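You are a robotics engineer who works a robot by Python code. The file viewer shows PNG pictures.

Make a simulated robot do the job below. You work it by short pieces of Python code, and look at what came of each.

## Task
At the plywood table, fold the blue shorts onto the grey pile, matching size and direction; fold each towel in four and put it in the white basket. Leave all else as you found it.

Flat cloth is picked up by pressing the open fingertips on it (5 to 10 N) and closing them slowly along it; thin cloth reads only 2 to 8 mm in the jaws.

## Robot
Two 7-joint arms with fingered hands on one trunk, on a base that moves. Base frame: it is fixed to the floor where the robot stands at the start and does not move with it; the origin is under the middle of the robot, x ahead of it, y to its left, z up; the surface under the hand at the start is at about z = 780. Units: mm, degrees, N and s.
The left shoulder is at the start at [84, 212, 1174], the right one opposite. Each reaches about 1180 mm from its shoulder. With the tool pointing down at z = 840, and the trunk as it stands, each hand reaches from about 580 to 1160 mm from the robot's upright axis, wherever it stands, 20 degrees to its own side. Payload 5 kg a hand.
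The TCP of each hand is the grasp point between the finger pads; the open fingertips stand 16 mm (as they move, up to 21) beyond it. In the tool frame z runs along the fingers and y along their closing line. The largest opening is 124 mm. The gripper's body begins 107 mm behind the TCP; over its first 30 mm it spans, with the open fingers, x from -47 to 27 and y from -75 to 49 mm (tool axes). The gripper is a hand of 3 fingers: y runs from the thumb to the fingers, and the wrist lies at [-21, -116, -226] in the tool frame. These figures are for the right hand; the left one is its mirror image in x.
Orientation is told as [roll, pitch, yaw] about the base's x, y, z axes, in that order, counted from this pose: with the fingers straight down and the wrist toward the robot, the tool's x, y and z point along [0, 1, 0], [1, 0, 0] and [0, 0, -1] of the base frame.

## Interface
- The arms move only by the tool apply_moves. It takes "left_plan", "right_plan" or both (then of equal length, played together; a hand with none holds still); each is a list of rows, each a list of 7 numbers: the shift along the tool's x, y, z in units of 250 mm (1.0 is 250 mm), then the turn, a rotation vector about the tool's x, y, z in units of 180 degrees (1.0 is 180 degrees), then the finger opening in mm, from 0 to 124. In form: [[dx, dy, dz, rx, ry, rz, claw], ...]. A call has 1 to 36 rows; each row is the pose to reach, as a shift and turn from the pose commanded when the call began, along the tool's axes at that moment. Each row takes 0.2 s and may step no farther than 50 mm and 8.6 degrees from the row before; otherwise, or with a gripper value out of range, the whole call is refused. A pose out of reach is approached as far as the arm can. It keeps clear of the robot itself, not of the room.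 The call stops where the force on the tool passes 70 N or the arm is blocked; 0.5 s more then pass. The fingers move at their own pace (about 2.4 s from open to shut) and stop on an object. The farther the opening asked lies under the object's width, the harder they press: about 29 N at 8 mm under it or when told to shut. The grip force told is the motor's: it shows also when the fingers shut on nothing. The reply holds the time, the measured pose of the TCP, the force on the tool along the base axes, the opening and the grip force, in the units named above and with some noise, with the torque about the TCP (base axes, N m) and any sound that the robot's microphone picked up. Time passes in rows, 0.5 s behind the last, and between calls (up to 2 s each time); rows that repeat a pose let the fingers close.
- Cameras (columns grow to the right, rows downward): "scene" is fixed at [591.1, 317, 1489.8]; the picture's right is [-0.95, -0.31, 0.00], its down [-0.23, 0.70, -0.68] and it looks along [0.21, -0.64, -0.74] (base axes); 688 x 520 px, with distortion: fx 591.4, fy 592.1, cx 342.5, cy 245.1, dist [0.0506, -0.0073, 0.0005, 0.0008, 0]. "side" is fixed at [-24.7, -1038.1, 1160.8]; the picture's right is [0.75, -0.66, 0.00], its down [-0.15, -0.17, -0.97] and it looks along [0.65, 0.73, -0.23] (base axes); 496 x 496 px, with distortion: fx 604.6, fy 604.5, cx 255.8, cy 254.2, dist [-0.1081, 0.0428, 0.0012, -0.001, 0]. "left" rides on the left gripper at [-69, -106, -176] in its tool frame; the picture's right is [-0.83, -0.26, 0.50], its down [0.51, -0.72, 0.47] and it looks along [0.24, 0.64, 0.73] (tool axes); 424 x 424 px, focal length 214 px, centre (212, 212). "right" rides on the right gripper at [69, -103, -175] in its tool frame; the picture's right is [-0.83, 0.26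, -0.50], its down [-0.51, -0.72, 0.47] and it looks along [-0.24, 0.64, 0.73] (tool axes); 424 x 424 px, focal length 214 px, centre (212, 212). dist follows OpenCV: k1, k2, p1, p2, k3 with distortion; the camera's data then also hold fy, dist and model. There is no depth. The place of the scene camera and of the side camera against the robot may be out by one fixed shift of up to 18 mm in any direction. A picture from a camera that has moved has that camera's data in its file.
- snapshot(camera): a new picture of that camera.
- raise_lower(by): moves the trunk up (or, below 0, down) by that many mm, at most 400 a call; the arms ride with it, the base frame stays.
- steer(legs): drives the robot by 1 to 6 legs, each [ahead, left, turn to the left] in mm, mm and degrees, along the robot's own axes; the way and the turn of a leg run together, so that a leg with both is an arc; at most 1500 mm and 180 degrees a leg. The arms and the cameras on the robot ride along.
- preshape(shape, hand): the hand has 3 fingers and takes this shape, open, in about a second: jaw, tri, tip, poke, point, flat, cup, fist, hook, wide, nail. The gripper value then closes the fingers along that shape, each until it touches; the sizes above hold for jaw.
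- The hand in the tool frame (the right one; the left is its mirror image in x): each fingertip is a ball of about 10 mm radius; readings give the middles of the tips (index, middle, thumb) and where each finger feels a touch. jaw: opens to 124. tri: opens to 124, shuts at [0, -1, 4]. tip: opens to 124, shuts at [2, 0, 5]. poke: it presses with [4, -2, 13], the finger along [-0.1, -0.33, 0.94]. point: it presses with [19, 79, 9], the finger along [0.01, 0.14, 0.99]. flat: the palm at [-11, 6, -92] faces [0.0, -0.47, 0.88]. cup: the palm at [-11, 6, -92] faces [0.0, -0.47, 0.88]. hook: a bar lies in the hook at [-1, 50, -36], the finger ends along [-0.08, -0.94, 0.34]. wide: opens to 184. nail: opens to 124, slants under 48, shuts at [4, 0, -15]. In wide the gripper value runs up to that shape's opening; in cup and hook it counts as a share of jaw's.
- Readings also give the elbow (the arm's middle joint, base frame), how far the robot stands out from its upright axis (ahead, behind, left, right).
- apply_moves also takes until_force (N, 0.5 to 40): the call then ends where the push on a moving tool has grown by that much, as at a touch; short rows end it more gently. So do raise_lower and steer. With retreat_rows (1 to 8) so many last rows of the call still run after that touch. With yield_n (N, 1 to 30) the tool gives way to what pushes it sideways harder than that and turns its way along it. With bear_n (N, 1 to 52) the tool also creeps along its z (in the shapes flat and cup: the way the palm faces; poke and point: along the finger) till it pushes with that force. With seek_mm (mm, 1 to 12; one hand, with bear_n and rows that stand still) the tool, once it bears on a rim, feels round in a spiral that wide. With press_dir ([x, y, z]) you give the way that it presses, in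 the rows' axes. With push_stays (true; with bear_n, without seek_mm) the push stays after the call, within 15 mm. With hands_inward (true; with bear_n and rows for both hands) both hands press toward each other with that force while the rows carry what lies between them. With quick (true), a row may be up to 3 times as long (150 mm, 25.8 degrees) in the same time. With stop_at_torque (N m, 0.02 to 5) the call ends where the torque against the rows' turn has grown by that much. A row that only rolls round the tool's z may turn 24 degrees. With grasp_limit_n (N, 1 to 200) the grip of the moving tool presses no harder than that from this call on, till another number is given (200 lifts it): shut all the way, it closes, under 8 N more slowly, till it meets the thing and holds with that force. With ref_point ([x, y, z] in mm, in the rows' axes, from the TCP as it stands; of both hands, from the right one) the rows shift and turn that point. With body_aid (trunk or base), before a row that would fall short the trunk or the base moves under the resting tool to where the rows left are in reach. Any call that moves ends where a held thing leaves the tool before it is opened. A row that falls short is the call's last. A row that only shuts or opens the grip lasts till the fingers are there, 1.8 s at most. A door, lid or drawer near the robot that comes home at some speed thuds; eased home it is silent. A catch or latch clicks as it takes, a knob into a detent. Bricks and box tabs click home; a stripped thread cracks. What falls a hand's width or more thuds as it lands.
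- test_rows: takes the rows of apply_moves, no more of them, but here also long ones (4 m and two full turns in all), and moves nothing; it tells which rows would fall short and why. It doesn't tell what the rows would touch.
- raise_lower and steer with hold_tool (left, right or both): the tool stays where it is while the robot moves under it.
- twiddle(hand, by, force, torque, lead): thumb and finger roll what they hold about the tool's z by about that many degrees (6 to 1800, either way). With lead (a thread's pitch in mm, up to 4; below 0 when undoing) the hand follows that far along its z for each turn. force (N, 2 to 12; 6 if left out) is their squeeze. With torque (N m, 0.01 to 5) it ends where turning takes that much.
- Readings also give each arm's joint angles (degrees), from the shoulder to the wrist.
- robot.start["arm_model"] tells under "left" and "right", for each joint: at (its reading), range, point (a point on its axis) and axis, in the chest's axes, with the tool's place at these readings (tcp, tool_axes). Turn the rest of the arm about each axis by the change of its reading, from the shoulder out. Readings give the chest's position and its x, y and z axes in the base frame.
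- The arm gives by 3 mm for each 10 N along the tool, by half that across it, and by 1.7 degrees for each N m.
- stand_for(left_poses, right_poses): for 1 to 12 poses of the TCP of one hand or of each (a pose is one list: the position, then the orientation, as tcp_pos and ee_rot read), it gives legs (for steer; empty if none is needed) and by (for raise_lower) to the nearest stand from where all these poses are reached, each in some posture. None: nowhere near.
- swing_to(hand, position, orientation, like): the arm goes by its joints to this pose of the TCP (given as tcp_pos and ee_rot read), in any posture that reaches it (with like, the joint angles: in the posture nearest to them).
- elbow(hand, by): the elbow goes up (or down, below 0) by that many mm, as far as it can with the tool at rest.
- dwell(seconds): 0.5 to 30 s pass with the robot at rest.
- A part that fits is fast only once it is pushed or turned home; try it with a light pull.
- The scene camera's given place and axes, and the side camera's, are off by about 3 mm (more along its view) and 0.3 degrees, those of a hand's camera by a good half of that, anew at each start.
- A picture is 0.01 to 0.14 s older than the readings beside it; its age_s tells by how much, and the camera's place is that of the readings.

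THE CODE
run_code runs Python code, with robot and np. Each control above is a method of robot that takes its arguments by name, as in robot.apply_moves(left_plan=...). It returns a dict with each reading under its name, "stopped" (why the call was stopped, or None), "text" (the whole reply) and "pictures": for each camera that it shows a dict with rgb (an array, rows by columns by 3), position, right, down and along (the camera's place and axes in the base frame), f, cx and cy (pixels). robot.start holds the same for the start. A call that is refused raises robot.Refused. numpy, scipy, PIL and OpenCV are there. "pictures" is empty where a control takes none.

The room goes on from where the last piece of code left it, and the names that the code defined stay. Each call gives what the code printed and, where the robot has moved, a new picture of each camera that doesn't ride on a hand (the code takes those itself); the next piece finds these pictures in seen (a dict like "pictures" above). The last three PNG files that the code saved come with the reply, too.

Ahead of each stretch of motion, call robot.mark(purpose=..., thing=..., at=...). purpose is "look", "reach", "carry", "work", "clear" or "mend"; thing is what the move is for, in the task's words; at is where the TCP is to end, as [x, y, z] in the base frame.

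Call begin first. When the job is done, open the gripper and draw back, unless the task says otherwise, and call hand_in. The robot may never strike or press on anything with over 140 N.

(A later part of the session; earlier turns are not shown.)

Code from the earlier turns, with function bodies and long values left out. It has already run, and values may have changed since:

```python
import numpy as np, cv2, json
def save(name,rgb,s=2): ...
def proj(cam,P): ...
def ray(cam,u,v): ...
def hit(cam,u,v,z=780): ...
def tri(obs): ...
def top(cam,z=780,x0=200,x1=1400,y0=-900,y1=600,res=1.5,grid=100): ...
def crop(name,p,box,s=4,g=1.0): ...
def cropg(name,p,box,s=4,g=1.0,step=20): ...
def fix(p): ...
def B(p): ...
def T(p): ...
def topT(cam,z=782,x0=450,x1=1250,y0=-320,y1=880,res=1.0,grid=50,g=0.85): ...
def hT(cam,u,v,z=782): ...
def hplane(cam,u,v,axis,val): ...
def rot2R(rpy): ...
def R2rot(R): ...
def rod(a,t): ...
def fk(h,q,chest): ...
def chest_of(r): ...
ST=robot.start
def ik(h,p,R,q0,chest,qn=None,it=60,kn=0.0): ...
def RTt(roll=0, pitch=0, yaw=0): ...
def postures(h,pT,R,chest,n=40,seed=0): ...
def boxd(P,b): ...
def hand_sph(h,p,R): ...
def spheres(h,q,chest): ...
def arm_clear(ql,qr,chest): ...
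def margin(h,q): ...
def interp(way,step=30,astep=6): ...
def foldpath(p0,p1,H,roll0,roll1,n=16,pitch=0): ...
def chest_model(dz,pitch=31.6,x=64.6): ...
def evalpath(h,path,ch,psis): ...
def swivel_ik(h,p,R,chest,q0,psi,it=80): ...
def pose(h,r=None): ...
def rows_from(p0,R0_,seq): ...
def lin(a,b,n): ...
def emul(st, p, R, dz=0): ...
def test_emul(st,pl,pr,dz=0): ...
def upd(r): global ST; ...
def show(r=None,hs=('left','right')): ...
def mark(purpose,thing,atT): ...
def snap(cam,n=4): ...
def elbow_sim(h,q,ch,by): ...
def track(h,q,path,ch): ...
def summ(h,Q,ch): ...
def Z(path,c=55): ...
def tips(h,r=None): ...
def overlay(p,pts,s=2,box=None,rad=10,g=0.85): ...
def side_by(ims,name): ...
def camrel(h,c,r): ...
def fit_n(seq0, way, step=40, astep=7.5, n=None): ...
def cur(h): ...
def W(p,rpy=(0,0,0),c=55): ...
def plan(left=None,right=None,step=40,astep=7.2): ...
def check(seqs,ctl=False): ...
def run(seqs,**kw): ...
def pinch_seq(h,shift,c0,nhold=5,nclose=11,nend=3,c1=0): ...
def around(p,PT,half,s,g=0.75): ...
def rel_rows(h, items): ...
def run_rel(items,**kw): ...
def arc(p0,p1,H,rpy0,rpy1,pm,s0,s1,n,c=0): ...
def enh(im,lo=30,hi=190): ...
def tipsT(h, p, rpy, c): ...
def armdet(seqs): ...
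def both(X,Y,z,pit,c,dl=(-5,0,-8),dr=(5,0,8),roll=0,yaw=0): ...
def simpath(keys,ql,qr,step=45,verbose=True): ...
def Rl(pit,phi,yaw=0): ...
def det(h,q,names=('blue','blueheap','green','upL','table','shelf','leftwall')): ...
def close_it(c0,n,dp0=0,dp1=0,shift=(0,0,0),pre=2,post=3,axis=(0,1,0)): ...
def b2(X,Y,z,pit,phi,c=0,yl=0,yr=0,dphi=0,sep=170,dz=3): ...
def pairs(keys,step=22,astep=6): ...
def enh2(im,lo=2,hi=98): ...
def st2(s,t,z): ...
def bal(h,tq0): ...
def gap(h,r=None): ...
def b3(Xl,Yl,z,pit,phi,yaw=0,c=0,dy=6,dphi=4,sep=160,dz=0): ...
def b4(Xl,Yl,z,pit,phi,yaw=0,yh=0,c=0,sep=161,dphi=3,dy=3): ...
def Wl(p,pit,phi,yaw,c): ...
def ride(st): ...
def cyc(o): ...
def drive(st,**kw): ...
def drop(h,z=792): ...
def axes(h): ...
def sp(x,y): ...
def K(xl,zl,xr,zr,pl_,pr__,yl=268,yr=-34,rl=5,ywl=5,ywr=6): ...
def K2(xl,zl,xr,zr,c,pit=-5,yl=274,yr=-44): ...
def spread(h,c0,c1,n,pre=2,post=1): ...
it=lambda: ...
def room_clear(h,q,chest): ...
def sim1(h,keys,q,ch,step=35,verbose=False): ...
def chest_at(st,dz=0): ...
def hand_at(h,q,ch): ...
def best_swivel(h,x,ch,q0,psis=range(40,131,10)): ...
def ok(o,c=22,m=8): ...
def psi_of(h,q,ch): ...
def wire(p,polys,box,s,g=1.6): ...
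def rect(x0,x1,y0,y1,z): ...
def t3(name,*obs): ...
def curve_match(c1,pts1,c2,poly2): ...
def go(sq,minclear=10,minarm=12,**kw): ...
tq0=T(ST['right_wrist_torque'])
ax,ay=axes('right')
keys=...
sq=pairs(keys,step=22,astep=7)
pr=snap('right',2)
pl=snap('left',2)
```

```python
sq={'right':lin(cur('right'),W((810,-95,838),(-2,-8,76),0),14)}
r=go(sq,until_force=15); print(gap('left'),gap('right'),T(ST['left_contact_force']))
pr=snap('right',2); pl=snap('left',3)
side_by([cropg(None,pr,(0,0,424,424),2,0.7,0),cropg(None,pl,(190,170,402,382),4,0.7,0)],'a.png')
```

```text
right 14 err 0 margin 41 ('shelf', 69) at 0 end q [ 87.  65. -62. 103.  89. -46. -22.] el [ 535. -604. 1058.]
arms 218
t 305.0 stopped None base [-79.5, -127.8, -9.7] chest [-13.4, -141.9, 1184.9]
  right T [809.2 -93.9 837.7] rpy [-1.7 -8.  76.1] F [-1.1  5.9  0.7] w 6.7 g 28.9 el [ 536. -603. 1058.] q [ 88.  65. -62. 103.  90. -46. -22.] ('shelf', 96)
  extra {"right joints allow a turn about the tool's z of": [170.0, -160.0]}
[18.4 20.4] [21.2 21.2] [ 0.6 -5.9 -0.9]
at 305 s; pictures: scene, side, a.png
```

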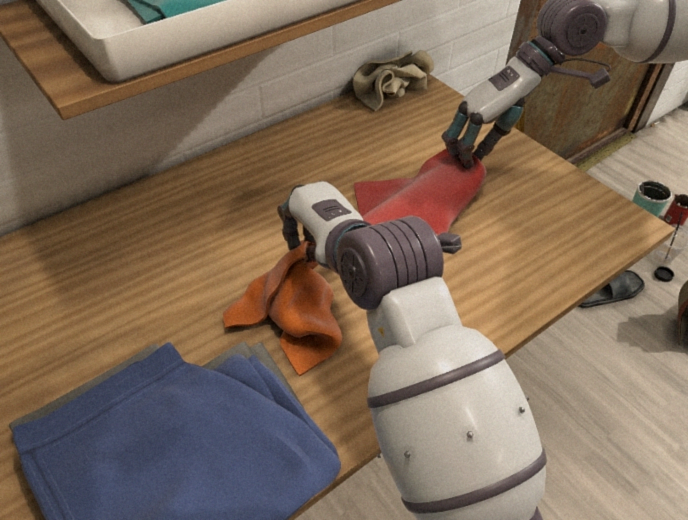

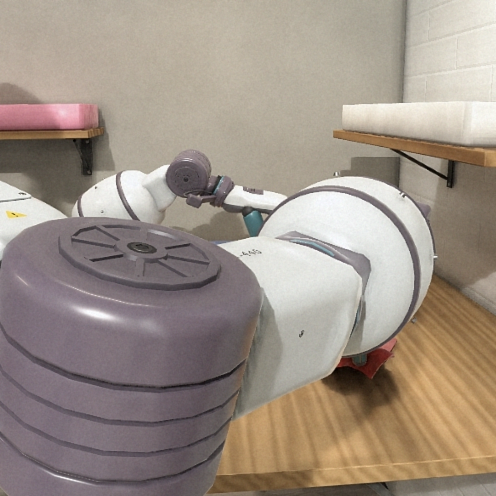

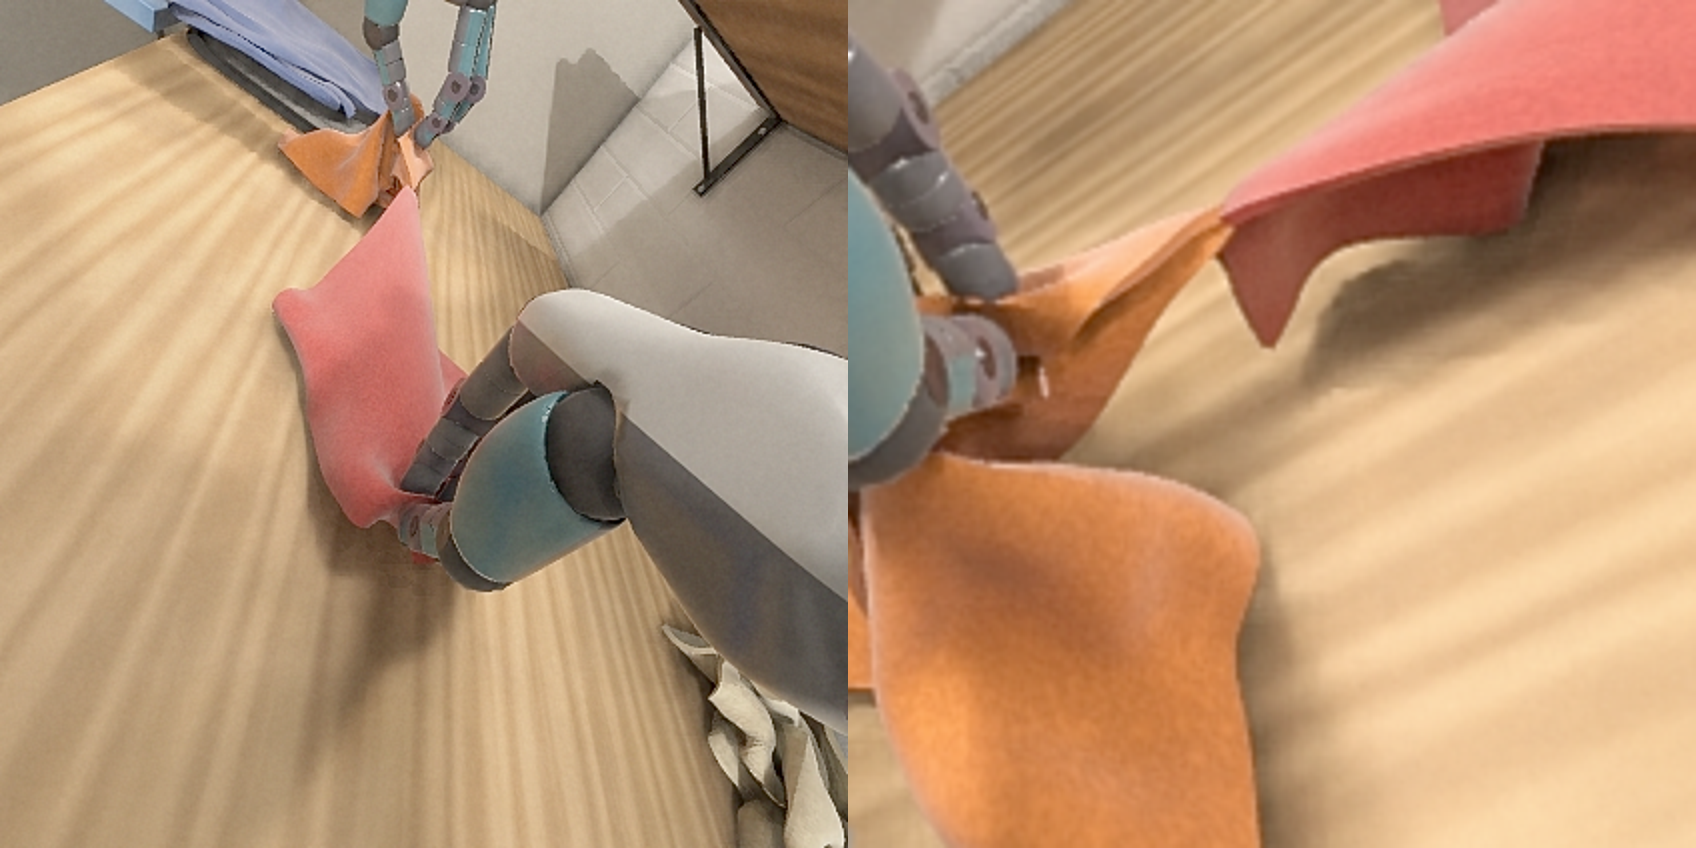

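```python
sq={'right':lin(cur('right'),W((813,-125,836),(-2,-8,72),0),10),'left':lin(cur('left'),W((762,316,887),(4,-22,-7),0),10)}
r=go(sq,until_force=14); print(gap('left'),gap('right'),T(ST['left_contact_force']))
pr=snap('right',2); pl=snap('left',3)
side_by([cropg(None,pr,(0,0,424,424),2,0.7,0),cropg(None,pl,(190,170,402,382),4,0.7,0)],'a.png')
```

```text
right 10 err 0 margin 39 ('shelf', 99) at 0 end q [ 86.  68. -62. 105.  88. -44. -19.] el [ 520. -625. 1069.]
left 10 err 0 margin 43 ('blueheap', 37) at 9 end q [ 72.  30. -31. 100.  40. -59.   4.] el [173. 401. 870.]
arms 296
t 307.5 stopped stopped in row 10 (left hand): the force on the tool changed by as much as was asked; the commanded pose now lies on the row's line, as far along as the tool got base [-79.5, -127.9, -9.7] chest [-13.0, -142.0, 1184.9]
  right T [ 810.4 -109.1  838.1] rpy [-1.8 -8.9 72.7] F [-0.9 11.8  1.3] w 5.9 g 29.1 el [ 524. -618. 1063.] q [ 86.  67. -61. 105.  88. -44. -19.] ('shelf', 113)
  left T [763.9 298.3 883.9] rpy [  3.6 -21.9  -7.1] F [  1.  -12.5  -2.2] w 2.6 g 28.9 el [177. 394. 864.] q [ 72.  28. -32. 101.  38. -60.   6.] ('blue', 39)
  extra {"left joints allow a turn about the tool's z of": [190.0, -140.0], "right joints allow a turn about the tool's z of": [170.0, -170.0], 'stopped in row 10 (left hand)': "the force on the tool changed by as much as was asked; the commanded pose now lies on the row's line, as far along as the tool got"}
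[20.  17.6] [21.5 19.4] [  1.  -12.5  -2.2]
at 308 s; pictures: scene, side, a.png
```

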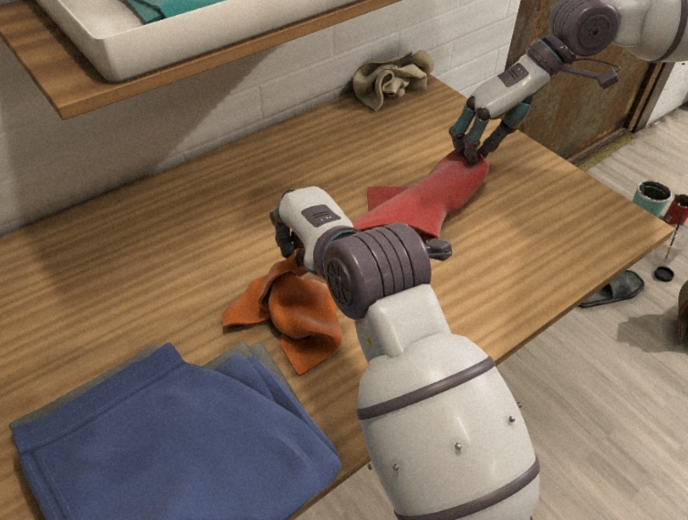

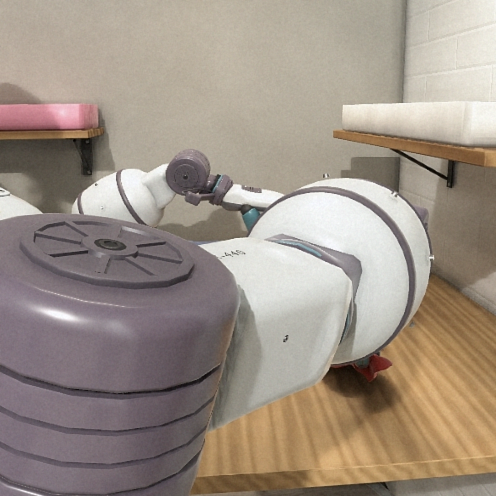

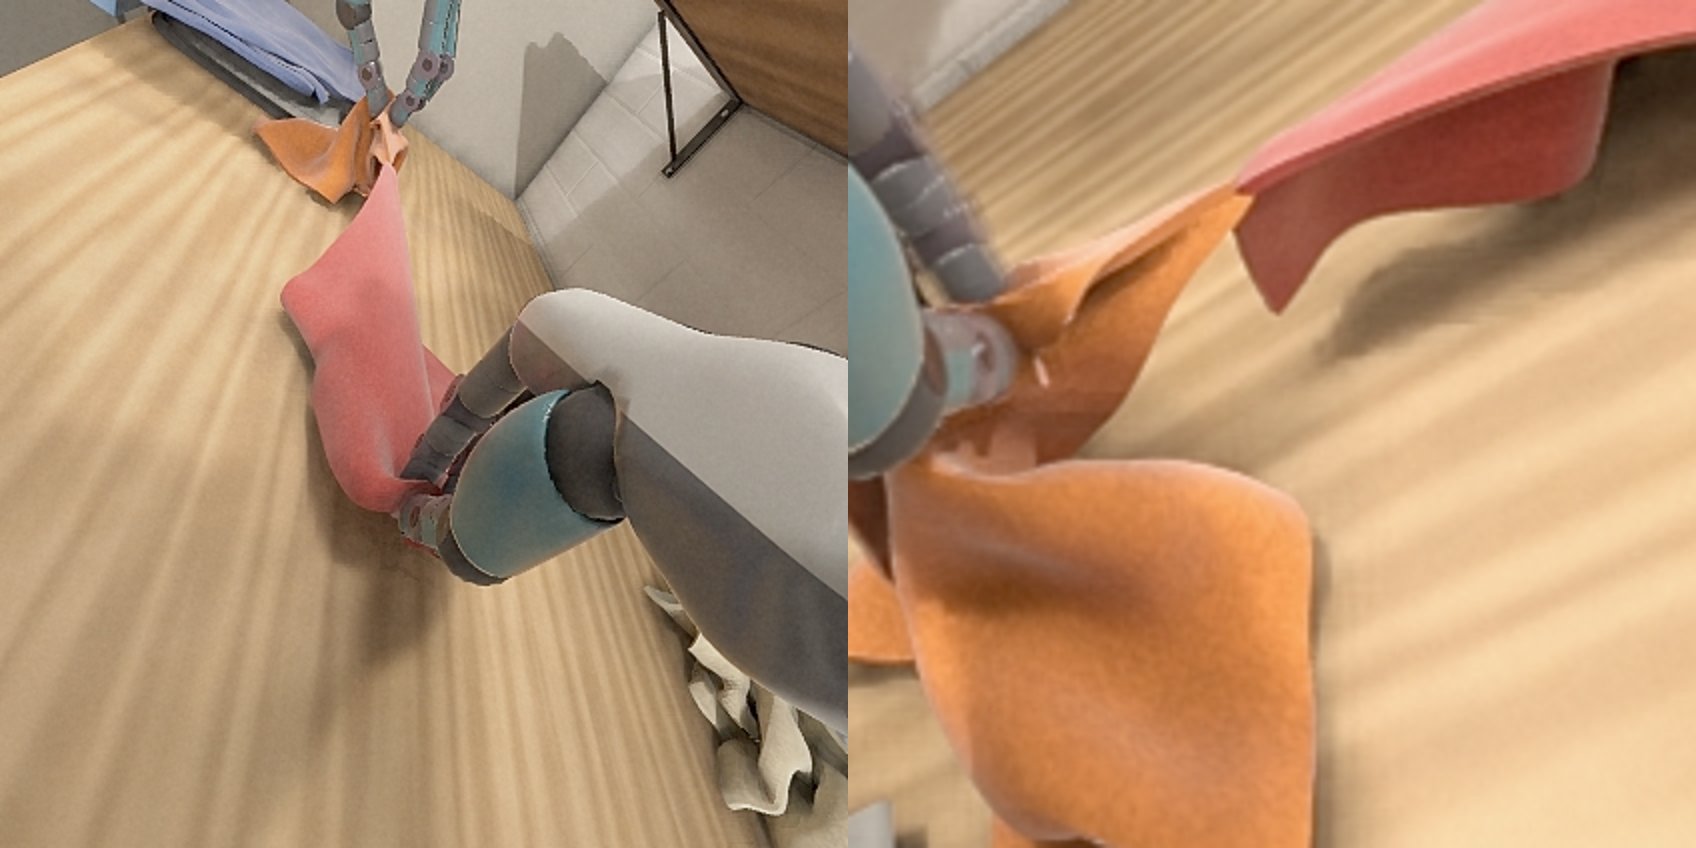

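```python
r=upd(robot.snapshot(camera='left')) if False else None
rr=robot.snapshot(camera='left'); print(rr['text'][:1500])
pl=snap('left',8); pr=snap('right',8)
side_by([cropg(None,pl,(255,190,325,260),12,0.6,0),cropg(None,pr,(160,45,230,115),12,0.7,0)],'a.png')
```

```text
taken
at 308 s; pictures: a.png
```

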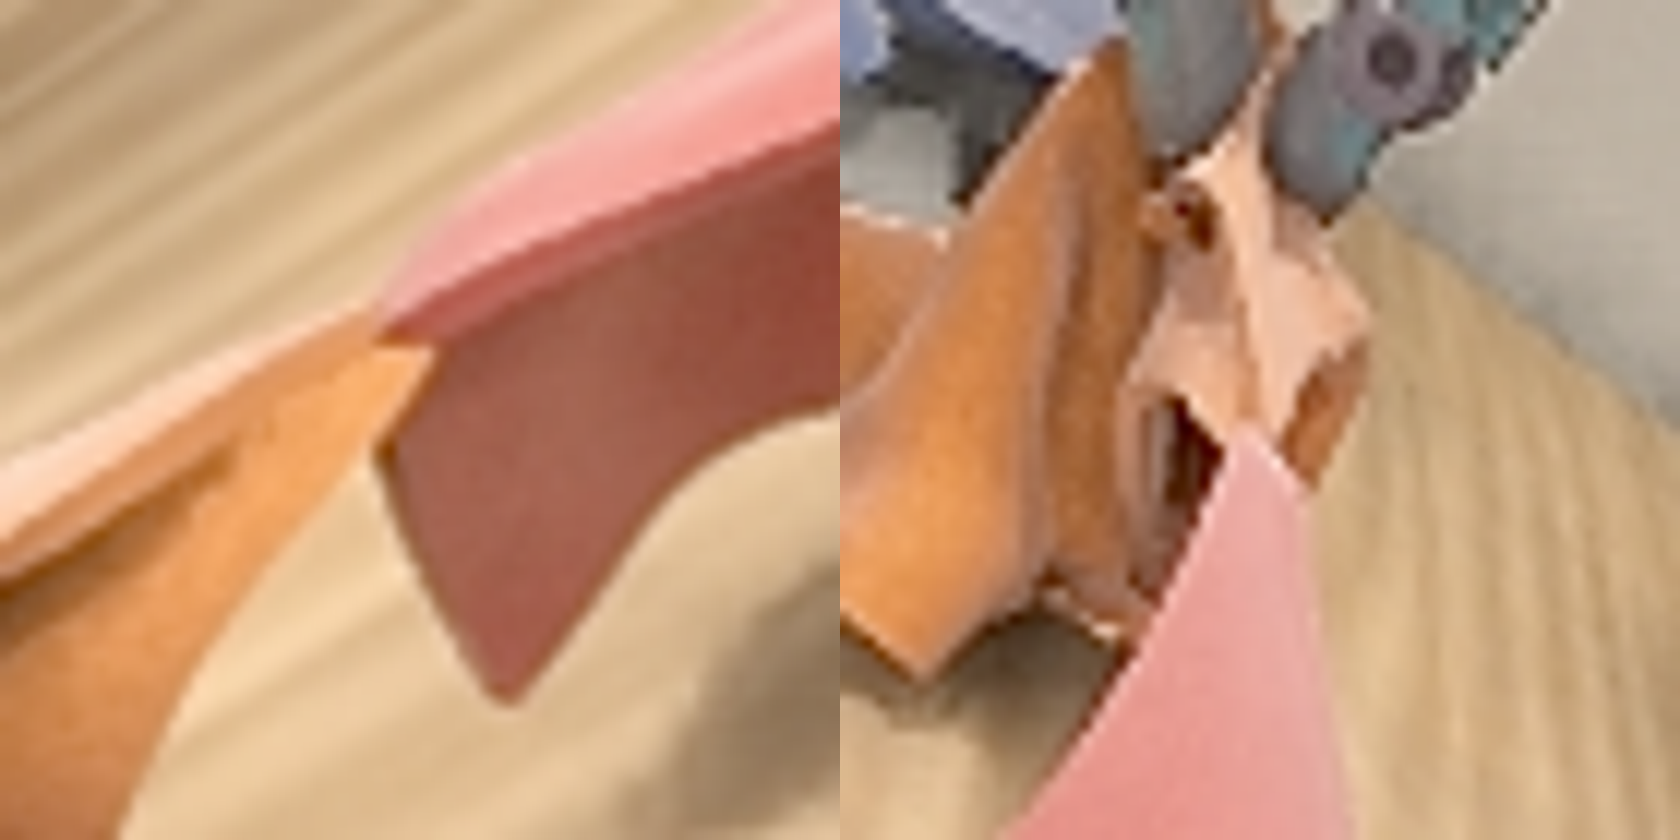

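```python
sq={'right':lin(cur('right'),W((814,-140,837),(-2,-10,70),0),12),'left':lin(cur('left'),W((760,338,888),(4,-22,-7),0),12)}
r=go(sq,until_force=28); print(gap('left'),gap('right'),T(ST['left_contact_force'])); print(r['text'][-400:])
pr=snap('right',2); pl=snap('left',2)
side_by([cropg(None,pr,(0,0,424,424),2,0.7,0),cropg(None,pl,(190,170,402,382),4,0.7,0)],'a.png')
```

```text
right 12 err 0 margin 38 ('shelf', 115) at 0 end q [ 84.  71. -61. 106.  89. -41. -19.] el [ 507. -641. 1074.]
left 12 err 0 margin 43 ('blueheap', 31) at 11 end q [ 72.  31. -31.  99.  42. -58.   2.] el [167. 409. 875.]
arms 327
t 310.9 stopped None base [-79.5, -127.8, -9.6] chest [-13.4, -141.7, 1184.9]
  right T [ 812.3 -135.1  838.8] rpy [ -2.  -10.1  70.2] F [-2.8 24.6  3.9] w 4.4 g 29.3 el [ 508. -638. 1072.] q [ 84.  70. -60. 106.  88. -41. -18.] ('table', 123)
  left T [760.5 332.5 888.2] rpy [  4.2 -22.1  -7.7] F [  2.7 -24.1  -4. ] w 0.4 g 28.6 el [168. 408. 875.] q [ 72.  31. -31.  99.  42. -58.   2.] ('blueheap', 32)
  extra {"left joints allow a turn about the tool's z of": [180.0, -150.0], "right joints allow a turn about the tool's z of": [170.0, -170.0]}
[15.5  1.8] [21.  14.7] [  2.7 -24.1  -4. ]
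, 1072.1]
left joints allow a turn about the tool's z of: [180.0, -150.0]
right joints allow a turn about the tool's z of: [170.0, -170.0]
trunk travel left (down, up): [-368.0, 195.0]
robot x, y, heading: [-79.5, -127.8, -9.6]
stands out: [930.0, 280.0, 540.0, 740.0]
chest position: [-13.4, -141.7, 1184.9]
chest axes: [[0.839, -0.1472, -0.5239], [0.1728, 0.985, -0.0001], [0.516, -0.0904, 0.8518]]
at 311 s; pictures: scene, side, a.png
```

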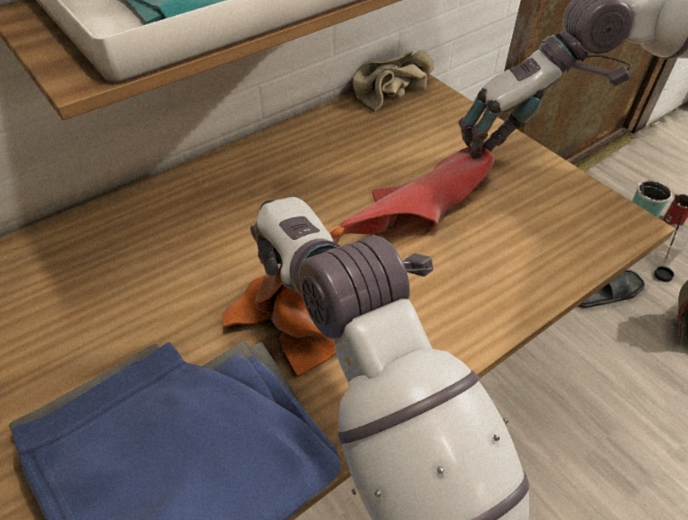

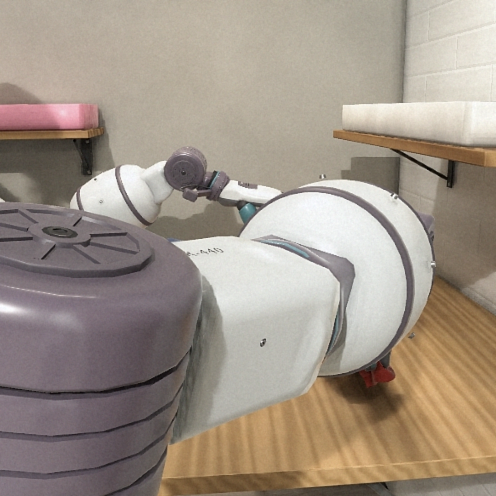

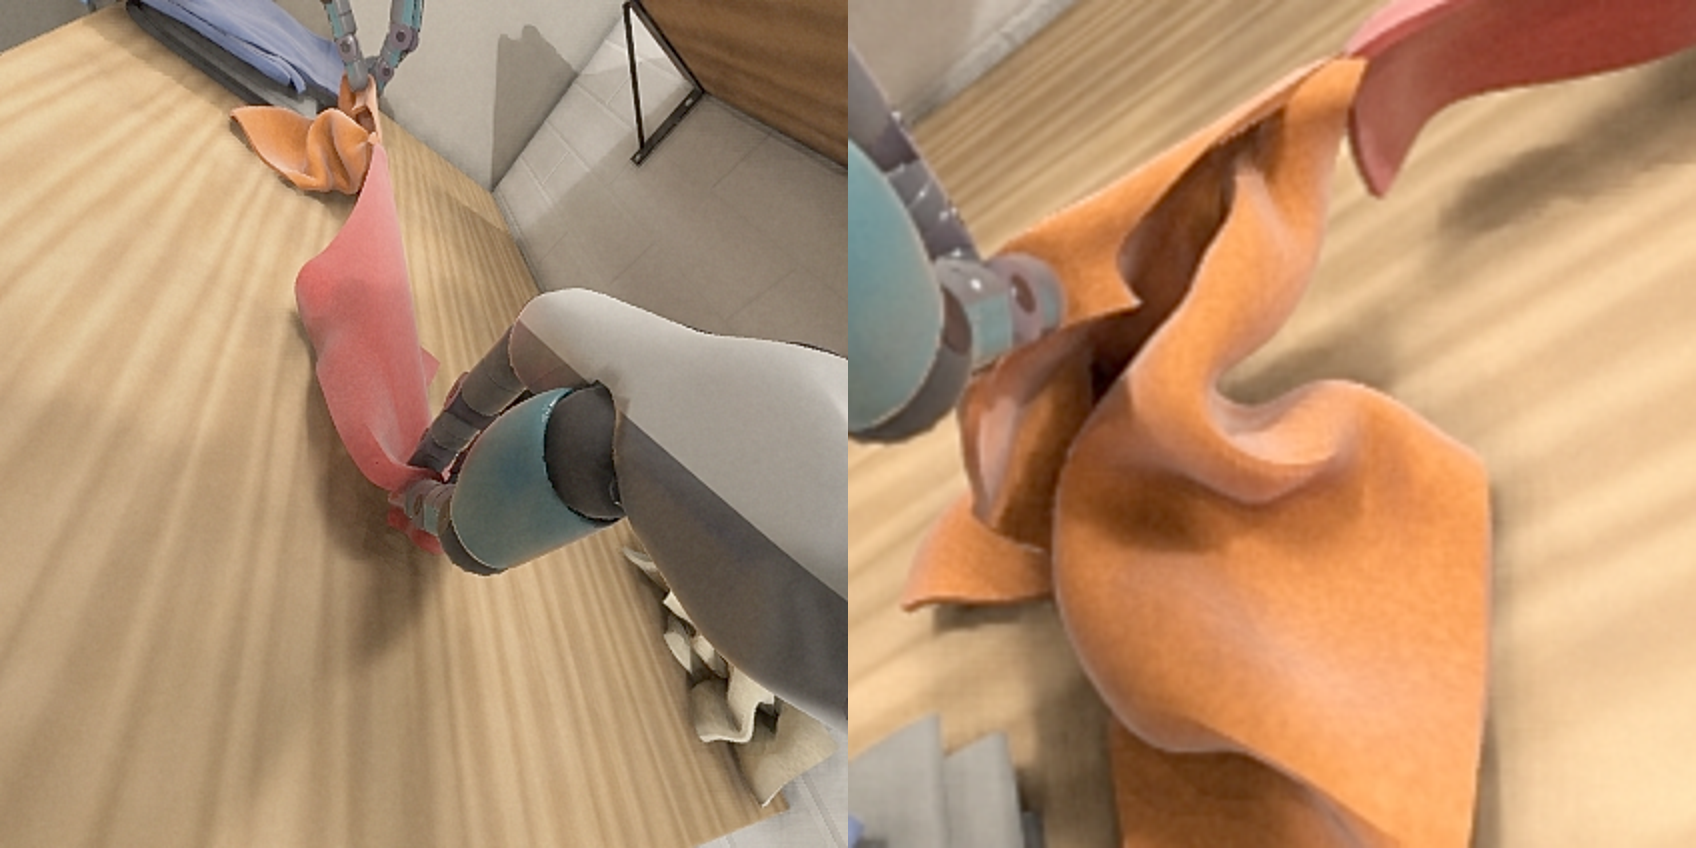

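```python
r=run_rel({'left':[([-3*f,30*f,3*f],[0,0,0],0) for f in np.linspace(0,1,11)[1:]],'right':[([2*f,-20*f,0],[0,0,0],0) for f in np.linspace(0,1,11)[1:]]},until_force=22)
print(gap('left'),gap('right'),T(ST['left_contact_force']))
pr=snap('right',1); pl=snap('left',1)
side_by([cropg(None,pr,(0,0,424,424),2,0.7,0),cropg(None,pl,(0,0,424,424),2,0.7,0)],'a.png')
```

```text
t 314.1 stopped stopped in row 10 (right hand): the held thing left the tool; the commanded pose is now the measured one base [-79.6, -127.8, -9.6] chest [-13.3, -141.9, 1184.9]
  left T [758.4 354.7 890.4] rpy [  4.5 -22.   -8.2] F [ 0.1 -0.1 -0.1] w 0.0 g 28.7 el [163. 416. 881.] q [ 73.  32. -30.  97.  45. -58.  -0.] ('blueheap', 28)
  right T [ 814.3 -151.2  840. ] rpy [ -1.9 -10.4  69.7] F [ 0.2 -0.5 -0.5] w 2.2 g 29.1 el [ 500. -647. 1077.] q [ 83.  72. -60. 106.  90. -40. -20.] ('table', 123)
  extra {"left joints allow a turn about the tool's z of": [180.0, -150.0], "right joints allow a turn about the tool's z of": [170.0, -170.0], 'stopped in row 10 (right hand)': 'the held thing left the tool; the commanded pose is now the measured one'}
   tq [ 3.9 -2.1 -1. ] tips [[-3.2, 10.0, 4.5], [14.8, -1.5, -0.6], [-22.0, 3.6, -1.5]]
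   tq [12.2  0.   1. ] tips [[2.2, 21.3, 6.7], [-15.4, -0.7, -0.5], [2.3, 13.1, -7.3]]
[ 6.4 -5.1] [  8.2 -13.8] [ 0.1 -0.1 -0.1]
at 314 s; pictures: scene, side, a.png
```

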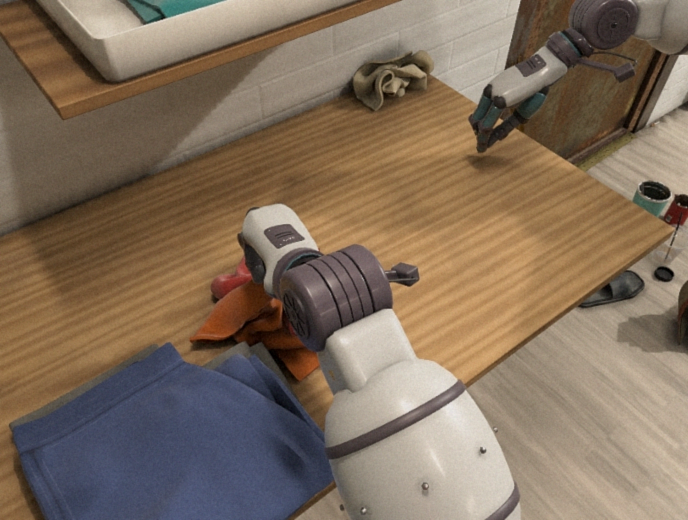

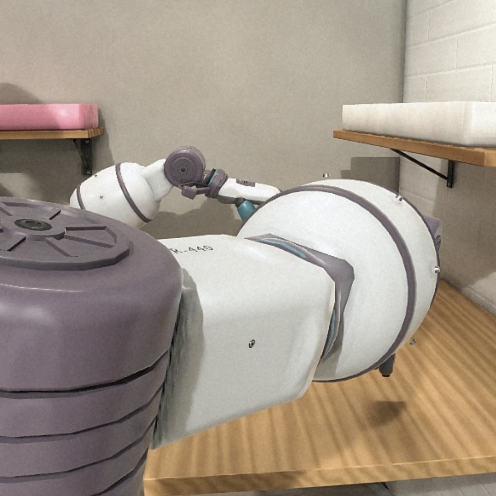

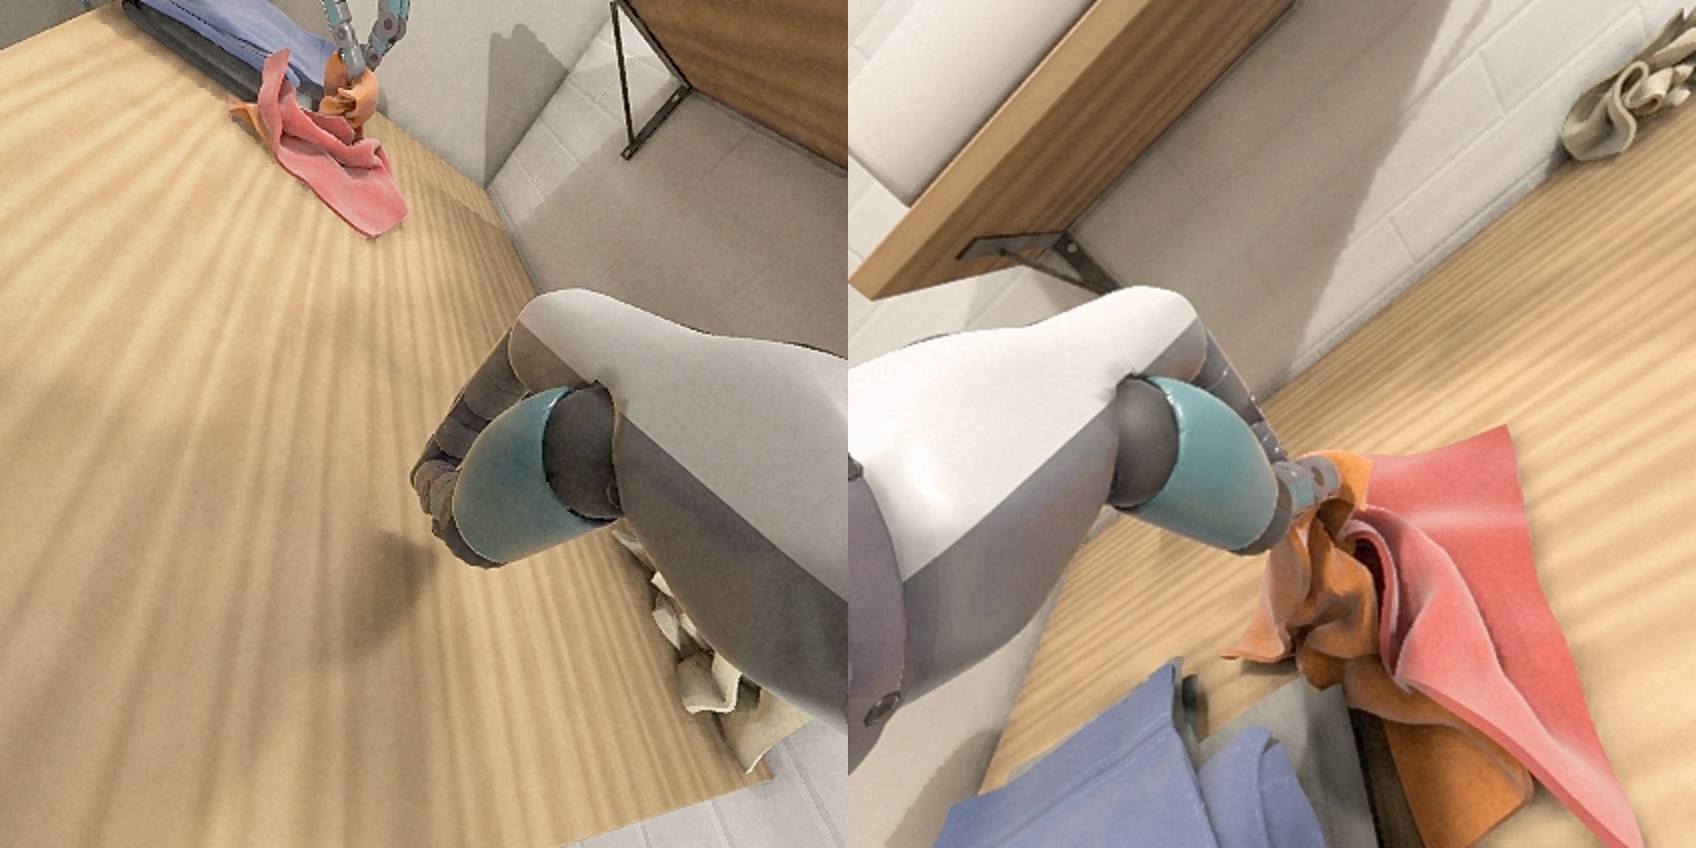

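```python
def cam_at(h,x):
    p,R=x[0],x[1]; s=1 if h=='right' else -1
    c={'position':p+R@np.array([69*s,-104,-175.]),'right':R@np.array([-0.83,0.26*s,-0.5*s]),'down':R@np.array([-0.51*s,-0.72,0.47]),'along':R@np.array([-0.24*s,0.64,0.73])}
    return c
def pproj(h,x,PT):
    c=cam_at(h,x); d=B(np.array(PT,float))-c['position']; z=d@c['along']; return np.round(np.stack([212+214*(d@c['right'])/z,212+214*(d@c['down'])/z],-1))
ch=chest_of(ST)
Lk=[cur('left'),W((752,270,985),(4,-28,-7),0),W((745,200,1190),(4,-42,-7),0)]
sim1('left',Lk,ST['left_joint angles'],ch,verbose=True)
pts=[(745,200,1190),(745,200,1000),(745,200,800),(665,200,950),(825,200,950)]
for p,rpy in [((770,-110,900),(15,-35,50)),((760,-100,930),(20,-40,55)),((760,-80,900),(30,-35,45)),((780,-80,880),(10,-45,55))]:
    x=W(p,rpy,70); print(p,rpy,pproj('right',x,pts).tolist()); sim1('right',[cur('right'),x],ST['right_joint angles'],ch)
```

```text
  left 0 margin 28 ('blueheap', 28) at 0 end q [ 86.  22. -27. 116.  32. -71.  19.] el [275. 384. 936.] [0, 3, 9]
      [758. 355. 890.] el [163. 416. 881.] ('blueheap', 28) [ 73.  32. -30.  97.  45. -57.  -0.]
      [752. 270. 985.] el [193. 399. 880.] ('blueheap', 43) [ 74.  28. -30. 109.  36. -64.  11.]
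      [ 745.  200. 1190.] el [275. 384. 936.] ('blueheap', 86) [ 86.  22. -27. 116.  32. -71.  19.]
(770, -110, 900) (15, -35, 50) [[157.0, -11.0], [126.0, 111.0], [100.0, 209.0], [68.0, 121.0], [158.0, 151.0]]
  right 0 margin 27 ('table', 124) at 0 end q [ 74.  80. -59. 117.  83.  -6.   5.] el [ 456. -691. 1100.] [0, 3]
(760, -100, 930) (20, -40, 55) [[170.0, 55.0], [144.0, 154.0], [121.0, 243.0], [95.0, 166.0], [174.0, 187.0]]
  right 0 margin 23 ('table', 124) at 0 end q [ 58.  76. -39. 114. 141. -15. -54.] el [ 448. -688. 1065.] [0, 4]
(760, -80, 900) (30, -35, 45) [[139.0, 18.0], [131.0, 139.0], [124.0, 239.0], [80.0, 161.0], [168.0, 171.0]]
  right 0 margin 31 ('table', 124) at 0 end q [ 62.  74. -45. 113. 129. -11. -34.] el [ 460. -674. 1049.] [0, 4]
(780, -80, 880) (10, -45, 55) [[181.0, 15.0], [137.0, 118.0], [95.0, 217.0], [77.0, 119.0], [163.0, 162.0]]
  right 0 margin 30 ('table', 107) at 4 end q [ 50.  69. -35. 114. 119.  -4. -47.] el [ 442. -669. 1004.] [0, 4]
at 314 s; pictures: none, as the robot has not moved
```

```python
print(psi_of('right',ST['right_joint angles'],ch))
for by in (-130,-180):
  q=elbow_sim('right',ST['right_joint angles'],ch,by); print(by,psi_of('right',q,ch),room_clear('right',q,ch),q.round())
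  for p,rpy in [((770,-90,930),(15,-35,50)),((760,-80,930),(30,-30,45))]:
    x=W(p,rpy,70); print(p,rpy,pproj('right',x,pts).tolist()); sim1('right',[cur('right'),x],q,ch)
```

```text
86
-130 62 ('table', 123) [ 56.  58. -20. 106.  78. -60. -23.]
(770, -90, 930) (15, -35, 50) [[156.0, 7.0], [124.0, 129.0], [99.0, 227.0], [65.0, 141.0], [157.0, 167.0]]
  right 0 margin 26 ('table', 124) at 0 end q [ 41.  54.  -6. 118.  75. -38.  -2.] el [ 413. -623.  901.] [0, 3]
(760, -80, 930) (30, -30, 45) [[130.0, 20.0], [128.0, 147.0], [127.0, 243.0], [79.0, 172.0], [167.0, 175.0]]
  right 0 margin 30 ('table', 124) at 0 end q [ 44.  53.  -6. 114.  87. -43.  -1.] el [ 422. -610.  894.] [0, 4]
-180 52 ('table', 123) [ 52.  50. -10. 106.  74. -68. -25.]
(770, -90, 930) (15, -35, 50) [[156.0, 7.0], [124.0, 129.0], [99.0, 227.0], [65.0, 141.0], [157.0, 167.0]]
  right 0 margin 26 ('table', 124) at 0 end q [ 41.  41.   3. 118.  72. -51.  -7.] el [ 393. -558.  827.] [0, 3]
(760, -80, 930) (30, -30, 45) [[130.0, 20.0], [128.0, 147.0], [127.0, 243.0], [79.0, 172.0], [167.0, 175.0]]
  right 0 margin 30 ('table', 124) at 0 end q [ 43.  40.   3. 114.  81. -56.  -3.] el [ 404. -546.  825.] [0, 4]
at 314 s; pictures: none, as the robot has not moved
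```

```python
mark('mend','orange towel, lift and spread',(745,200,1190))
r=upd(robot.elbow(hand='right',by=-160)); show(r,('right',))
keys=[(W((752,270,985),(4,-28,-7),0),W((795,-135,870),(6,-20,62),40)),(W((745,200,1190),(4,-42,-7),0),W((770,-100,930),(15,-35,50),70))]
sq=pairs(keys,step=20); r=go(sq); print(gap('left'),ST['left_fingertips'])
```

```text
t 316.5 stopped None base [-79.5, -127.8, -9.7] chest [-13.4, -141.8, 1184.9]
  right T [ 813.3 -150.   839.7] rpy [ -1.8 -10.3  69.9] F [ 0.3 -0.3 -0.3] w 0.0 g 29.2 el [ 468. -600.  930.] q [ 55.  55. -17. 106.  77. -62. -23.] ('table', 124)
left 18 err 0 margin 28 ('blueheap', 29) at 0 end q [ 86.  22. -27. 116.  32. -71.  19.] el [276. 383. 936.]
right 18 err 0 margin 26 ('table', 128) at 0 end q [ 39.  50.  -1. 118.  76. -43.  -5.] el [ 400. -609.  876.]
arms 340
t 320.7 stopped None base [-79.6, -127.8, -9.6] chest [-13.6, -142.0, 1185.9]
  left T [ 745.5  200.8 1189.1] rpy [  4.2 -41.8  -7.2] F [ 0.9  0.3 -0.8] w 0.0 g 29.3 el [276. 382. 935.] q [ 85.  21. -27. 116.  32. -71.  18.] ('blueheap', 87)
  right T [ 771.2 -100.3  930.2] rpy [ 14.9 -35.1  49.7] F [-0.2 -0.5 -0.3] w 37.4 g 0.0 el [ 398. -605.  871.] q [ 39.  49.  -0. 118.  75. -43.  -5.] ('shelf', 128)
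  extra {"left joints allow a turn about the tool's z of": [210.0, -100.0], "right joints allow a turn about the tool's z of": [100.0, -180.0]}
[ 9.5 -3.7] [[-15.0, 11.7, 6.6], [14.8, -1.5, -0.6], [-29.5, 2.2, -3.1]]
at 321 s; pictures: scene, side
```

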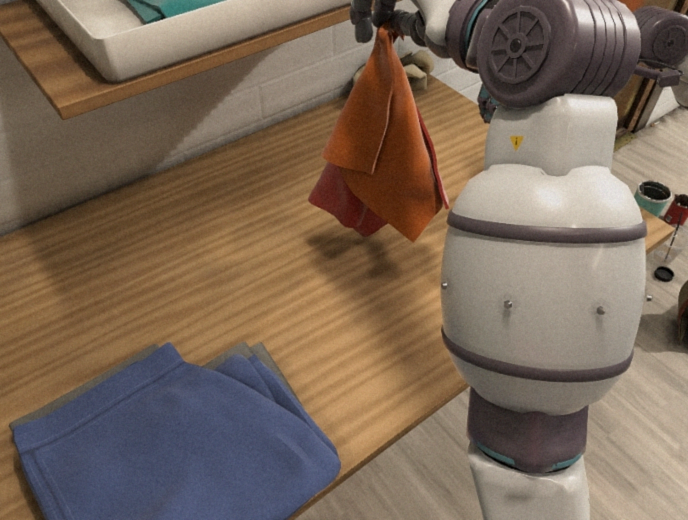

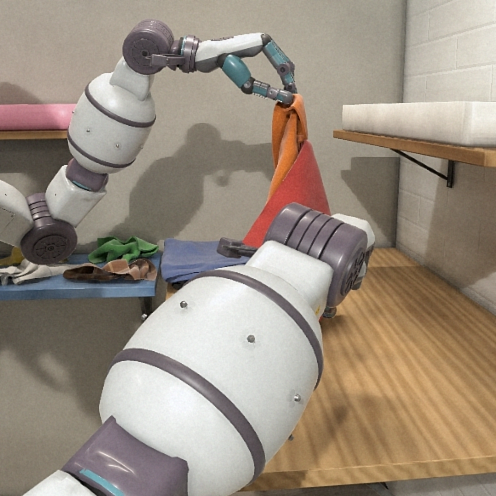

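```python
pr=snap('right',1); pl=snap('left',1); ps=snap('scene',1); pd=snap('side',1)
side_by([cropg(None,pr,(0,0,260,300),3,0.7,20),cropg(None,pl,(130,200,400,424),3,0.7,20)],'a.png')
side_by([cropg(None,ps,(230,20,450,340),3,0.6,20),cropg(None,pd,(200,70,360,330),4,0.7,20)],'b.png')
```

```text
at 323 s; pictures: a.png, b.png
```

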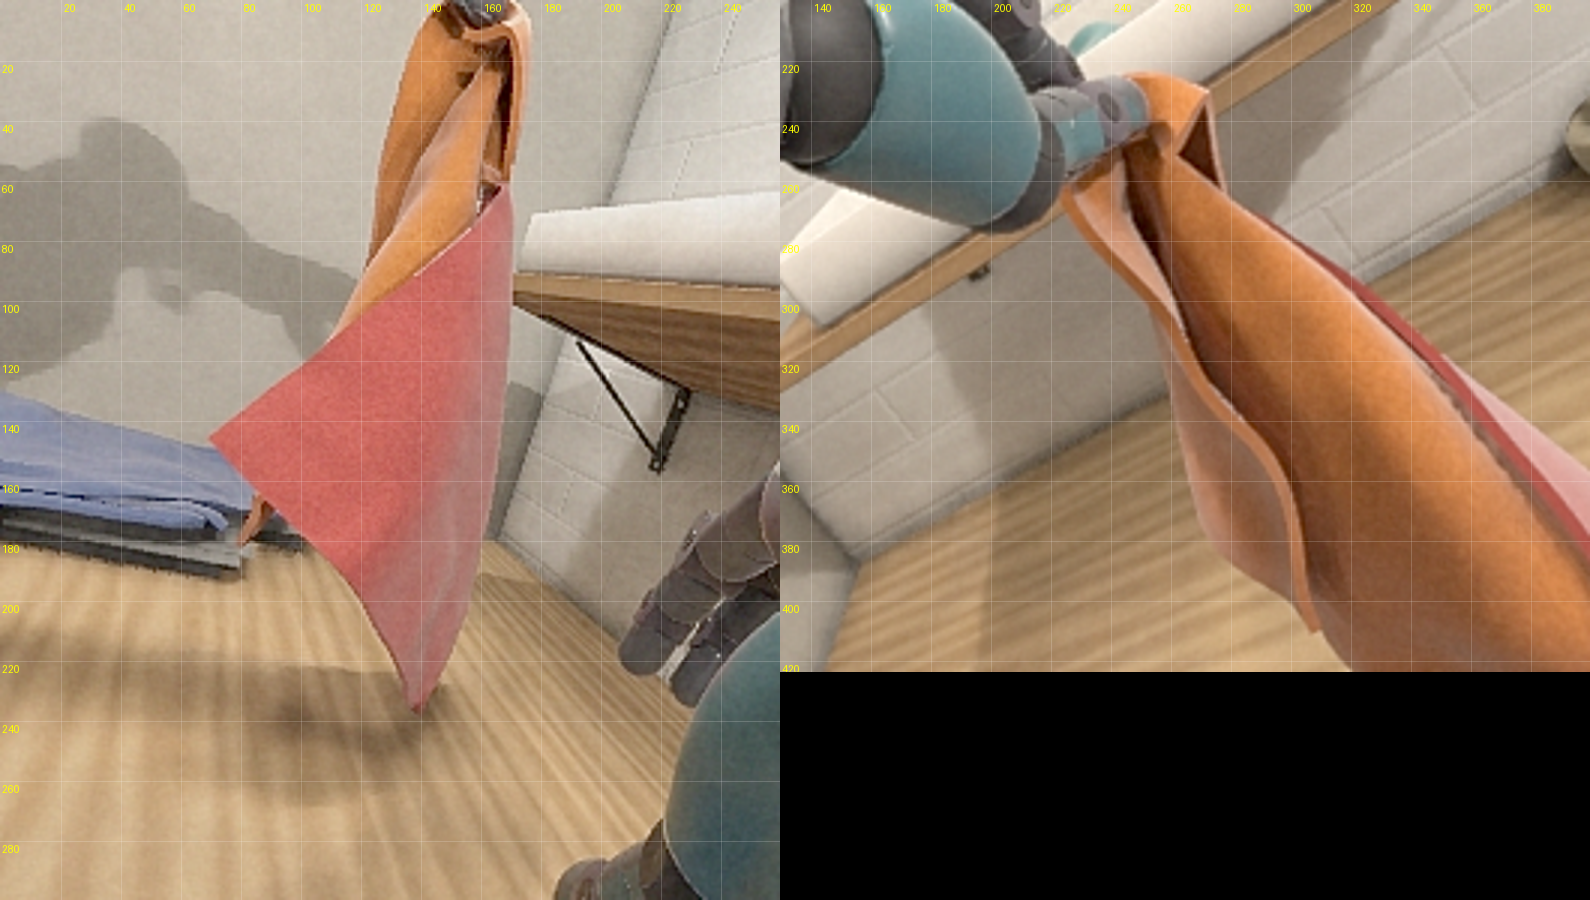

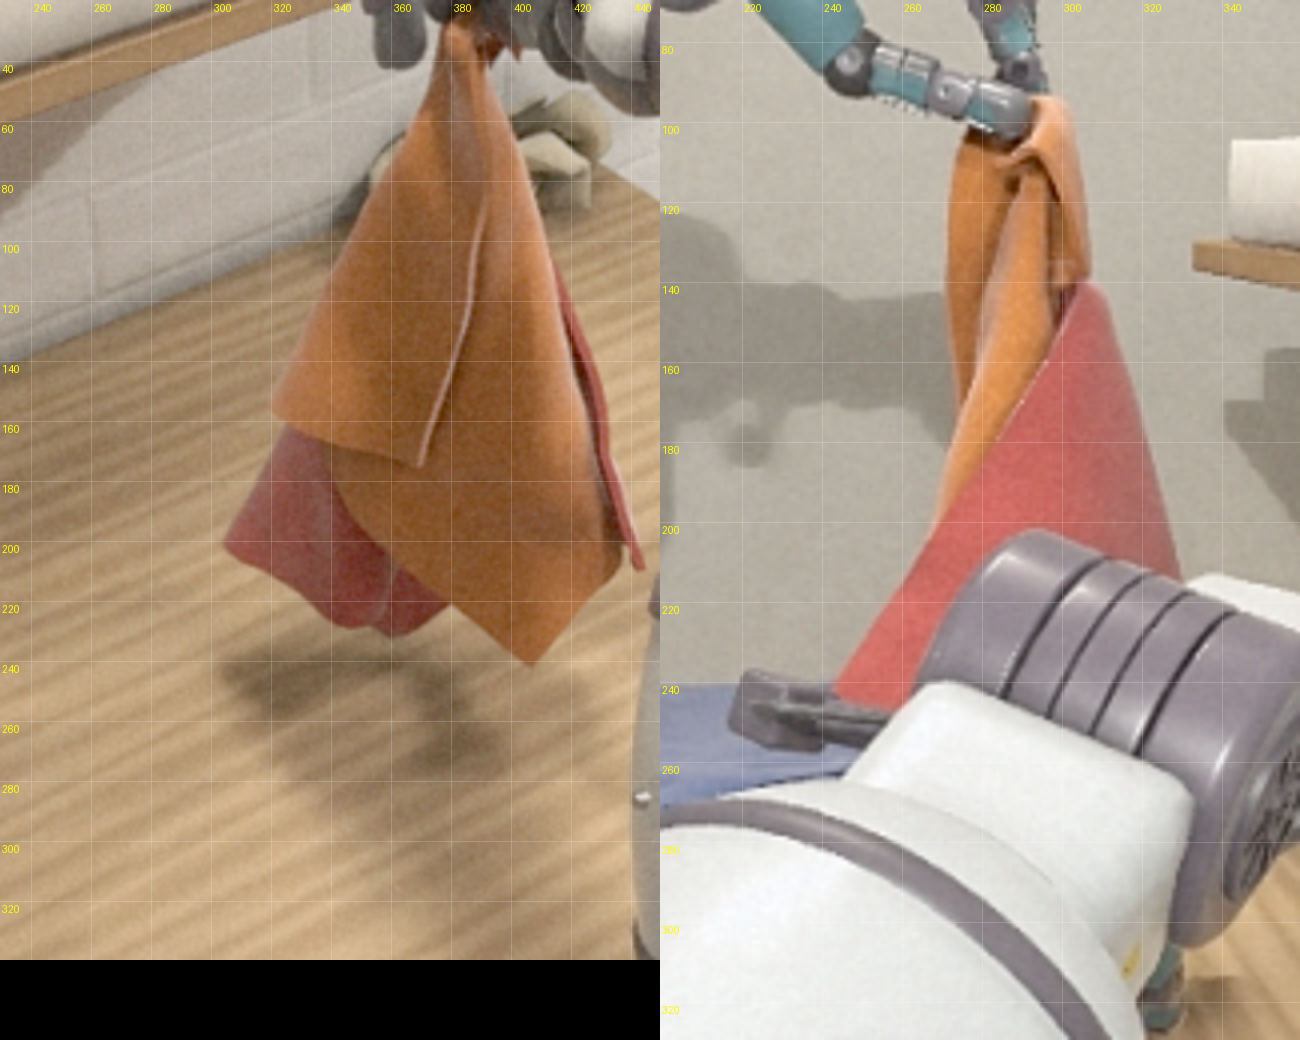

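```python
Jn=t3('link',(pd,306,140),(pr,166,61))
Rc=t3('Rc',(pd,243,242),(pr,69,146),(ps,444,209))
Rd=t3('Rd',(pr,139,237),(ps,360,230))
Rb=t3('Rb?',(pr,146,228),(ps,304,201))
C4=t3('C4',(ps,369,175),(pl,307,411))
C3=t3('C3',(ps,406,241),(pr,80,181))
C1=t3('C1',(pd,286,108),(pl,260,251))
print('tips',T(tips('left')))
for a,b,n in ((Jn,Rc,'link-Rc'),(Jn,Rd,'link-Rd'),(Jn,Rb,'link-Rb'),(Rc,Rd,'Rc-Rd'),(C1,C4,'C1-C4'),(C1,C3,'C1-C3'),(C1,Jn,'C1-link')): print(n,round(np.linalg.norm(a-b)))
```

```text
link [ 779.  177. 1124.] [[np.float64(-1.4), np.float64(-0.8)], [np.float64(1.2), np.float64(1.7)]]
Rc [668. 138. 952.] [[np.float64(0.5), np.float64(-0.5)], [np.float64(2.2), np.float64(-0.4)], [np.float64(1.6), np.float64(2.5)]]
Rd [820. 157. 799.] [[np.float64(1.3), np.float64(-0.7)], [np.float64(0.8), np.float64(1.7)]]
Rb? [879. 211. 814.] [[np.float64(12.0), np.float64(-7.1)], [np.float64(8.7), np.float64(18.4)]]
C4 [ 728.  219. 1011.] [[np.float64(2.0), np.float64(3.3)], [np.float64(-3.2), np.float64(-5.9)]]
C3 [695. 175. 892.] [[np.float64(1.0), np.float64(1.6)], [np.float64(1.6), np.float64(-0.5)]]
C1 [ 742.  165. 1172.] [[np.float64(-1.2), np.float64(3.0)], [np.float64(-3.0), np.float64(-5.2)]]
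tips [[ 757.4  184.7 1191.2]
 [ 745.2  215.7 1189.4]
 [ 742.8  171.3 1191.3]]
link-Rc 209
link-Rd 328
link-Rb 327
Rc-Rd 217
C1-C4 170
C1-C3 284
C1-link 62
at 323 s; pictures: none, as the robot has not moved
```

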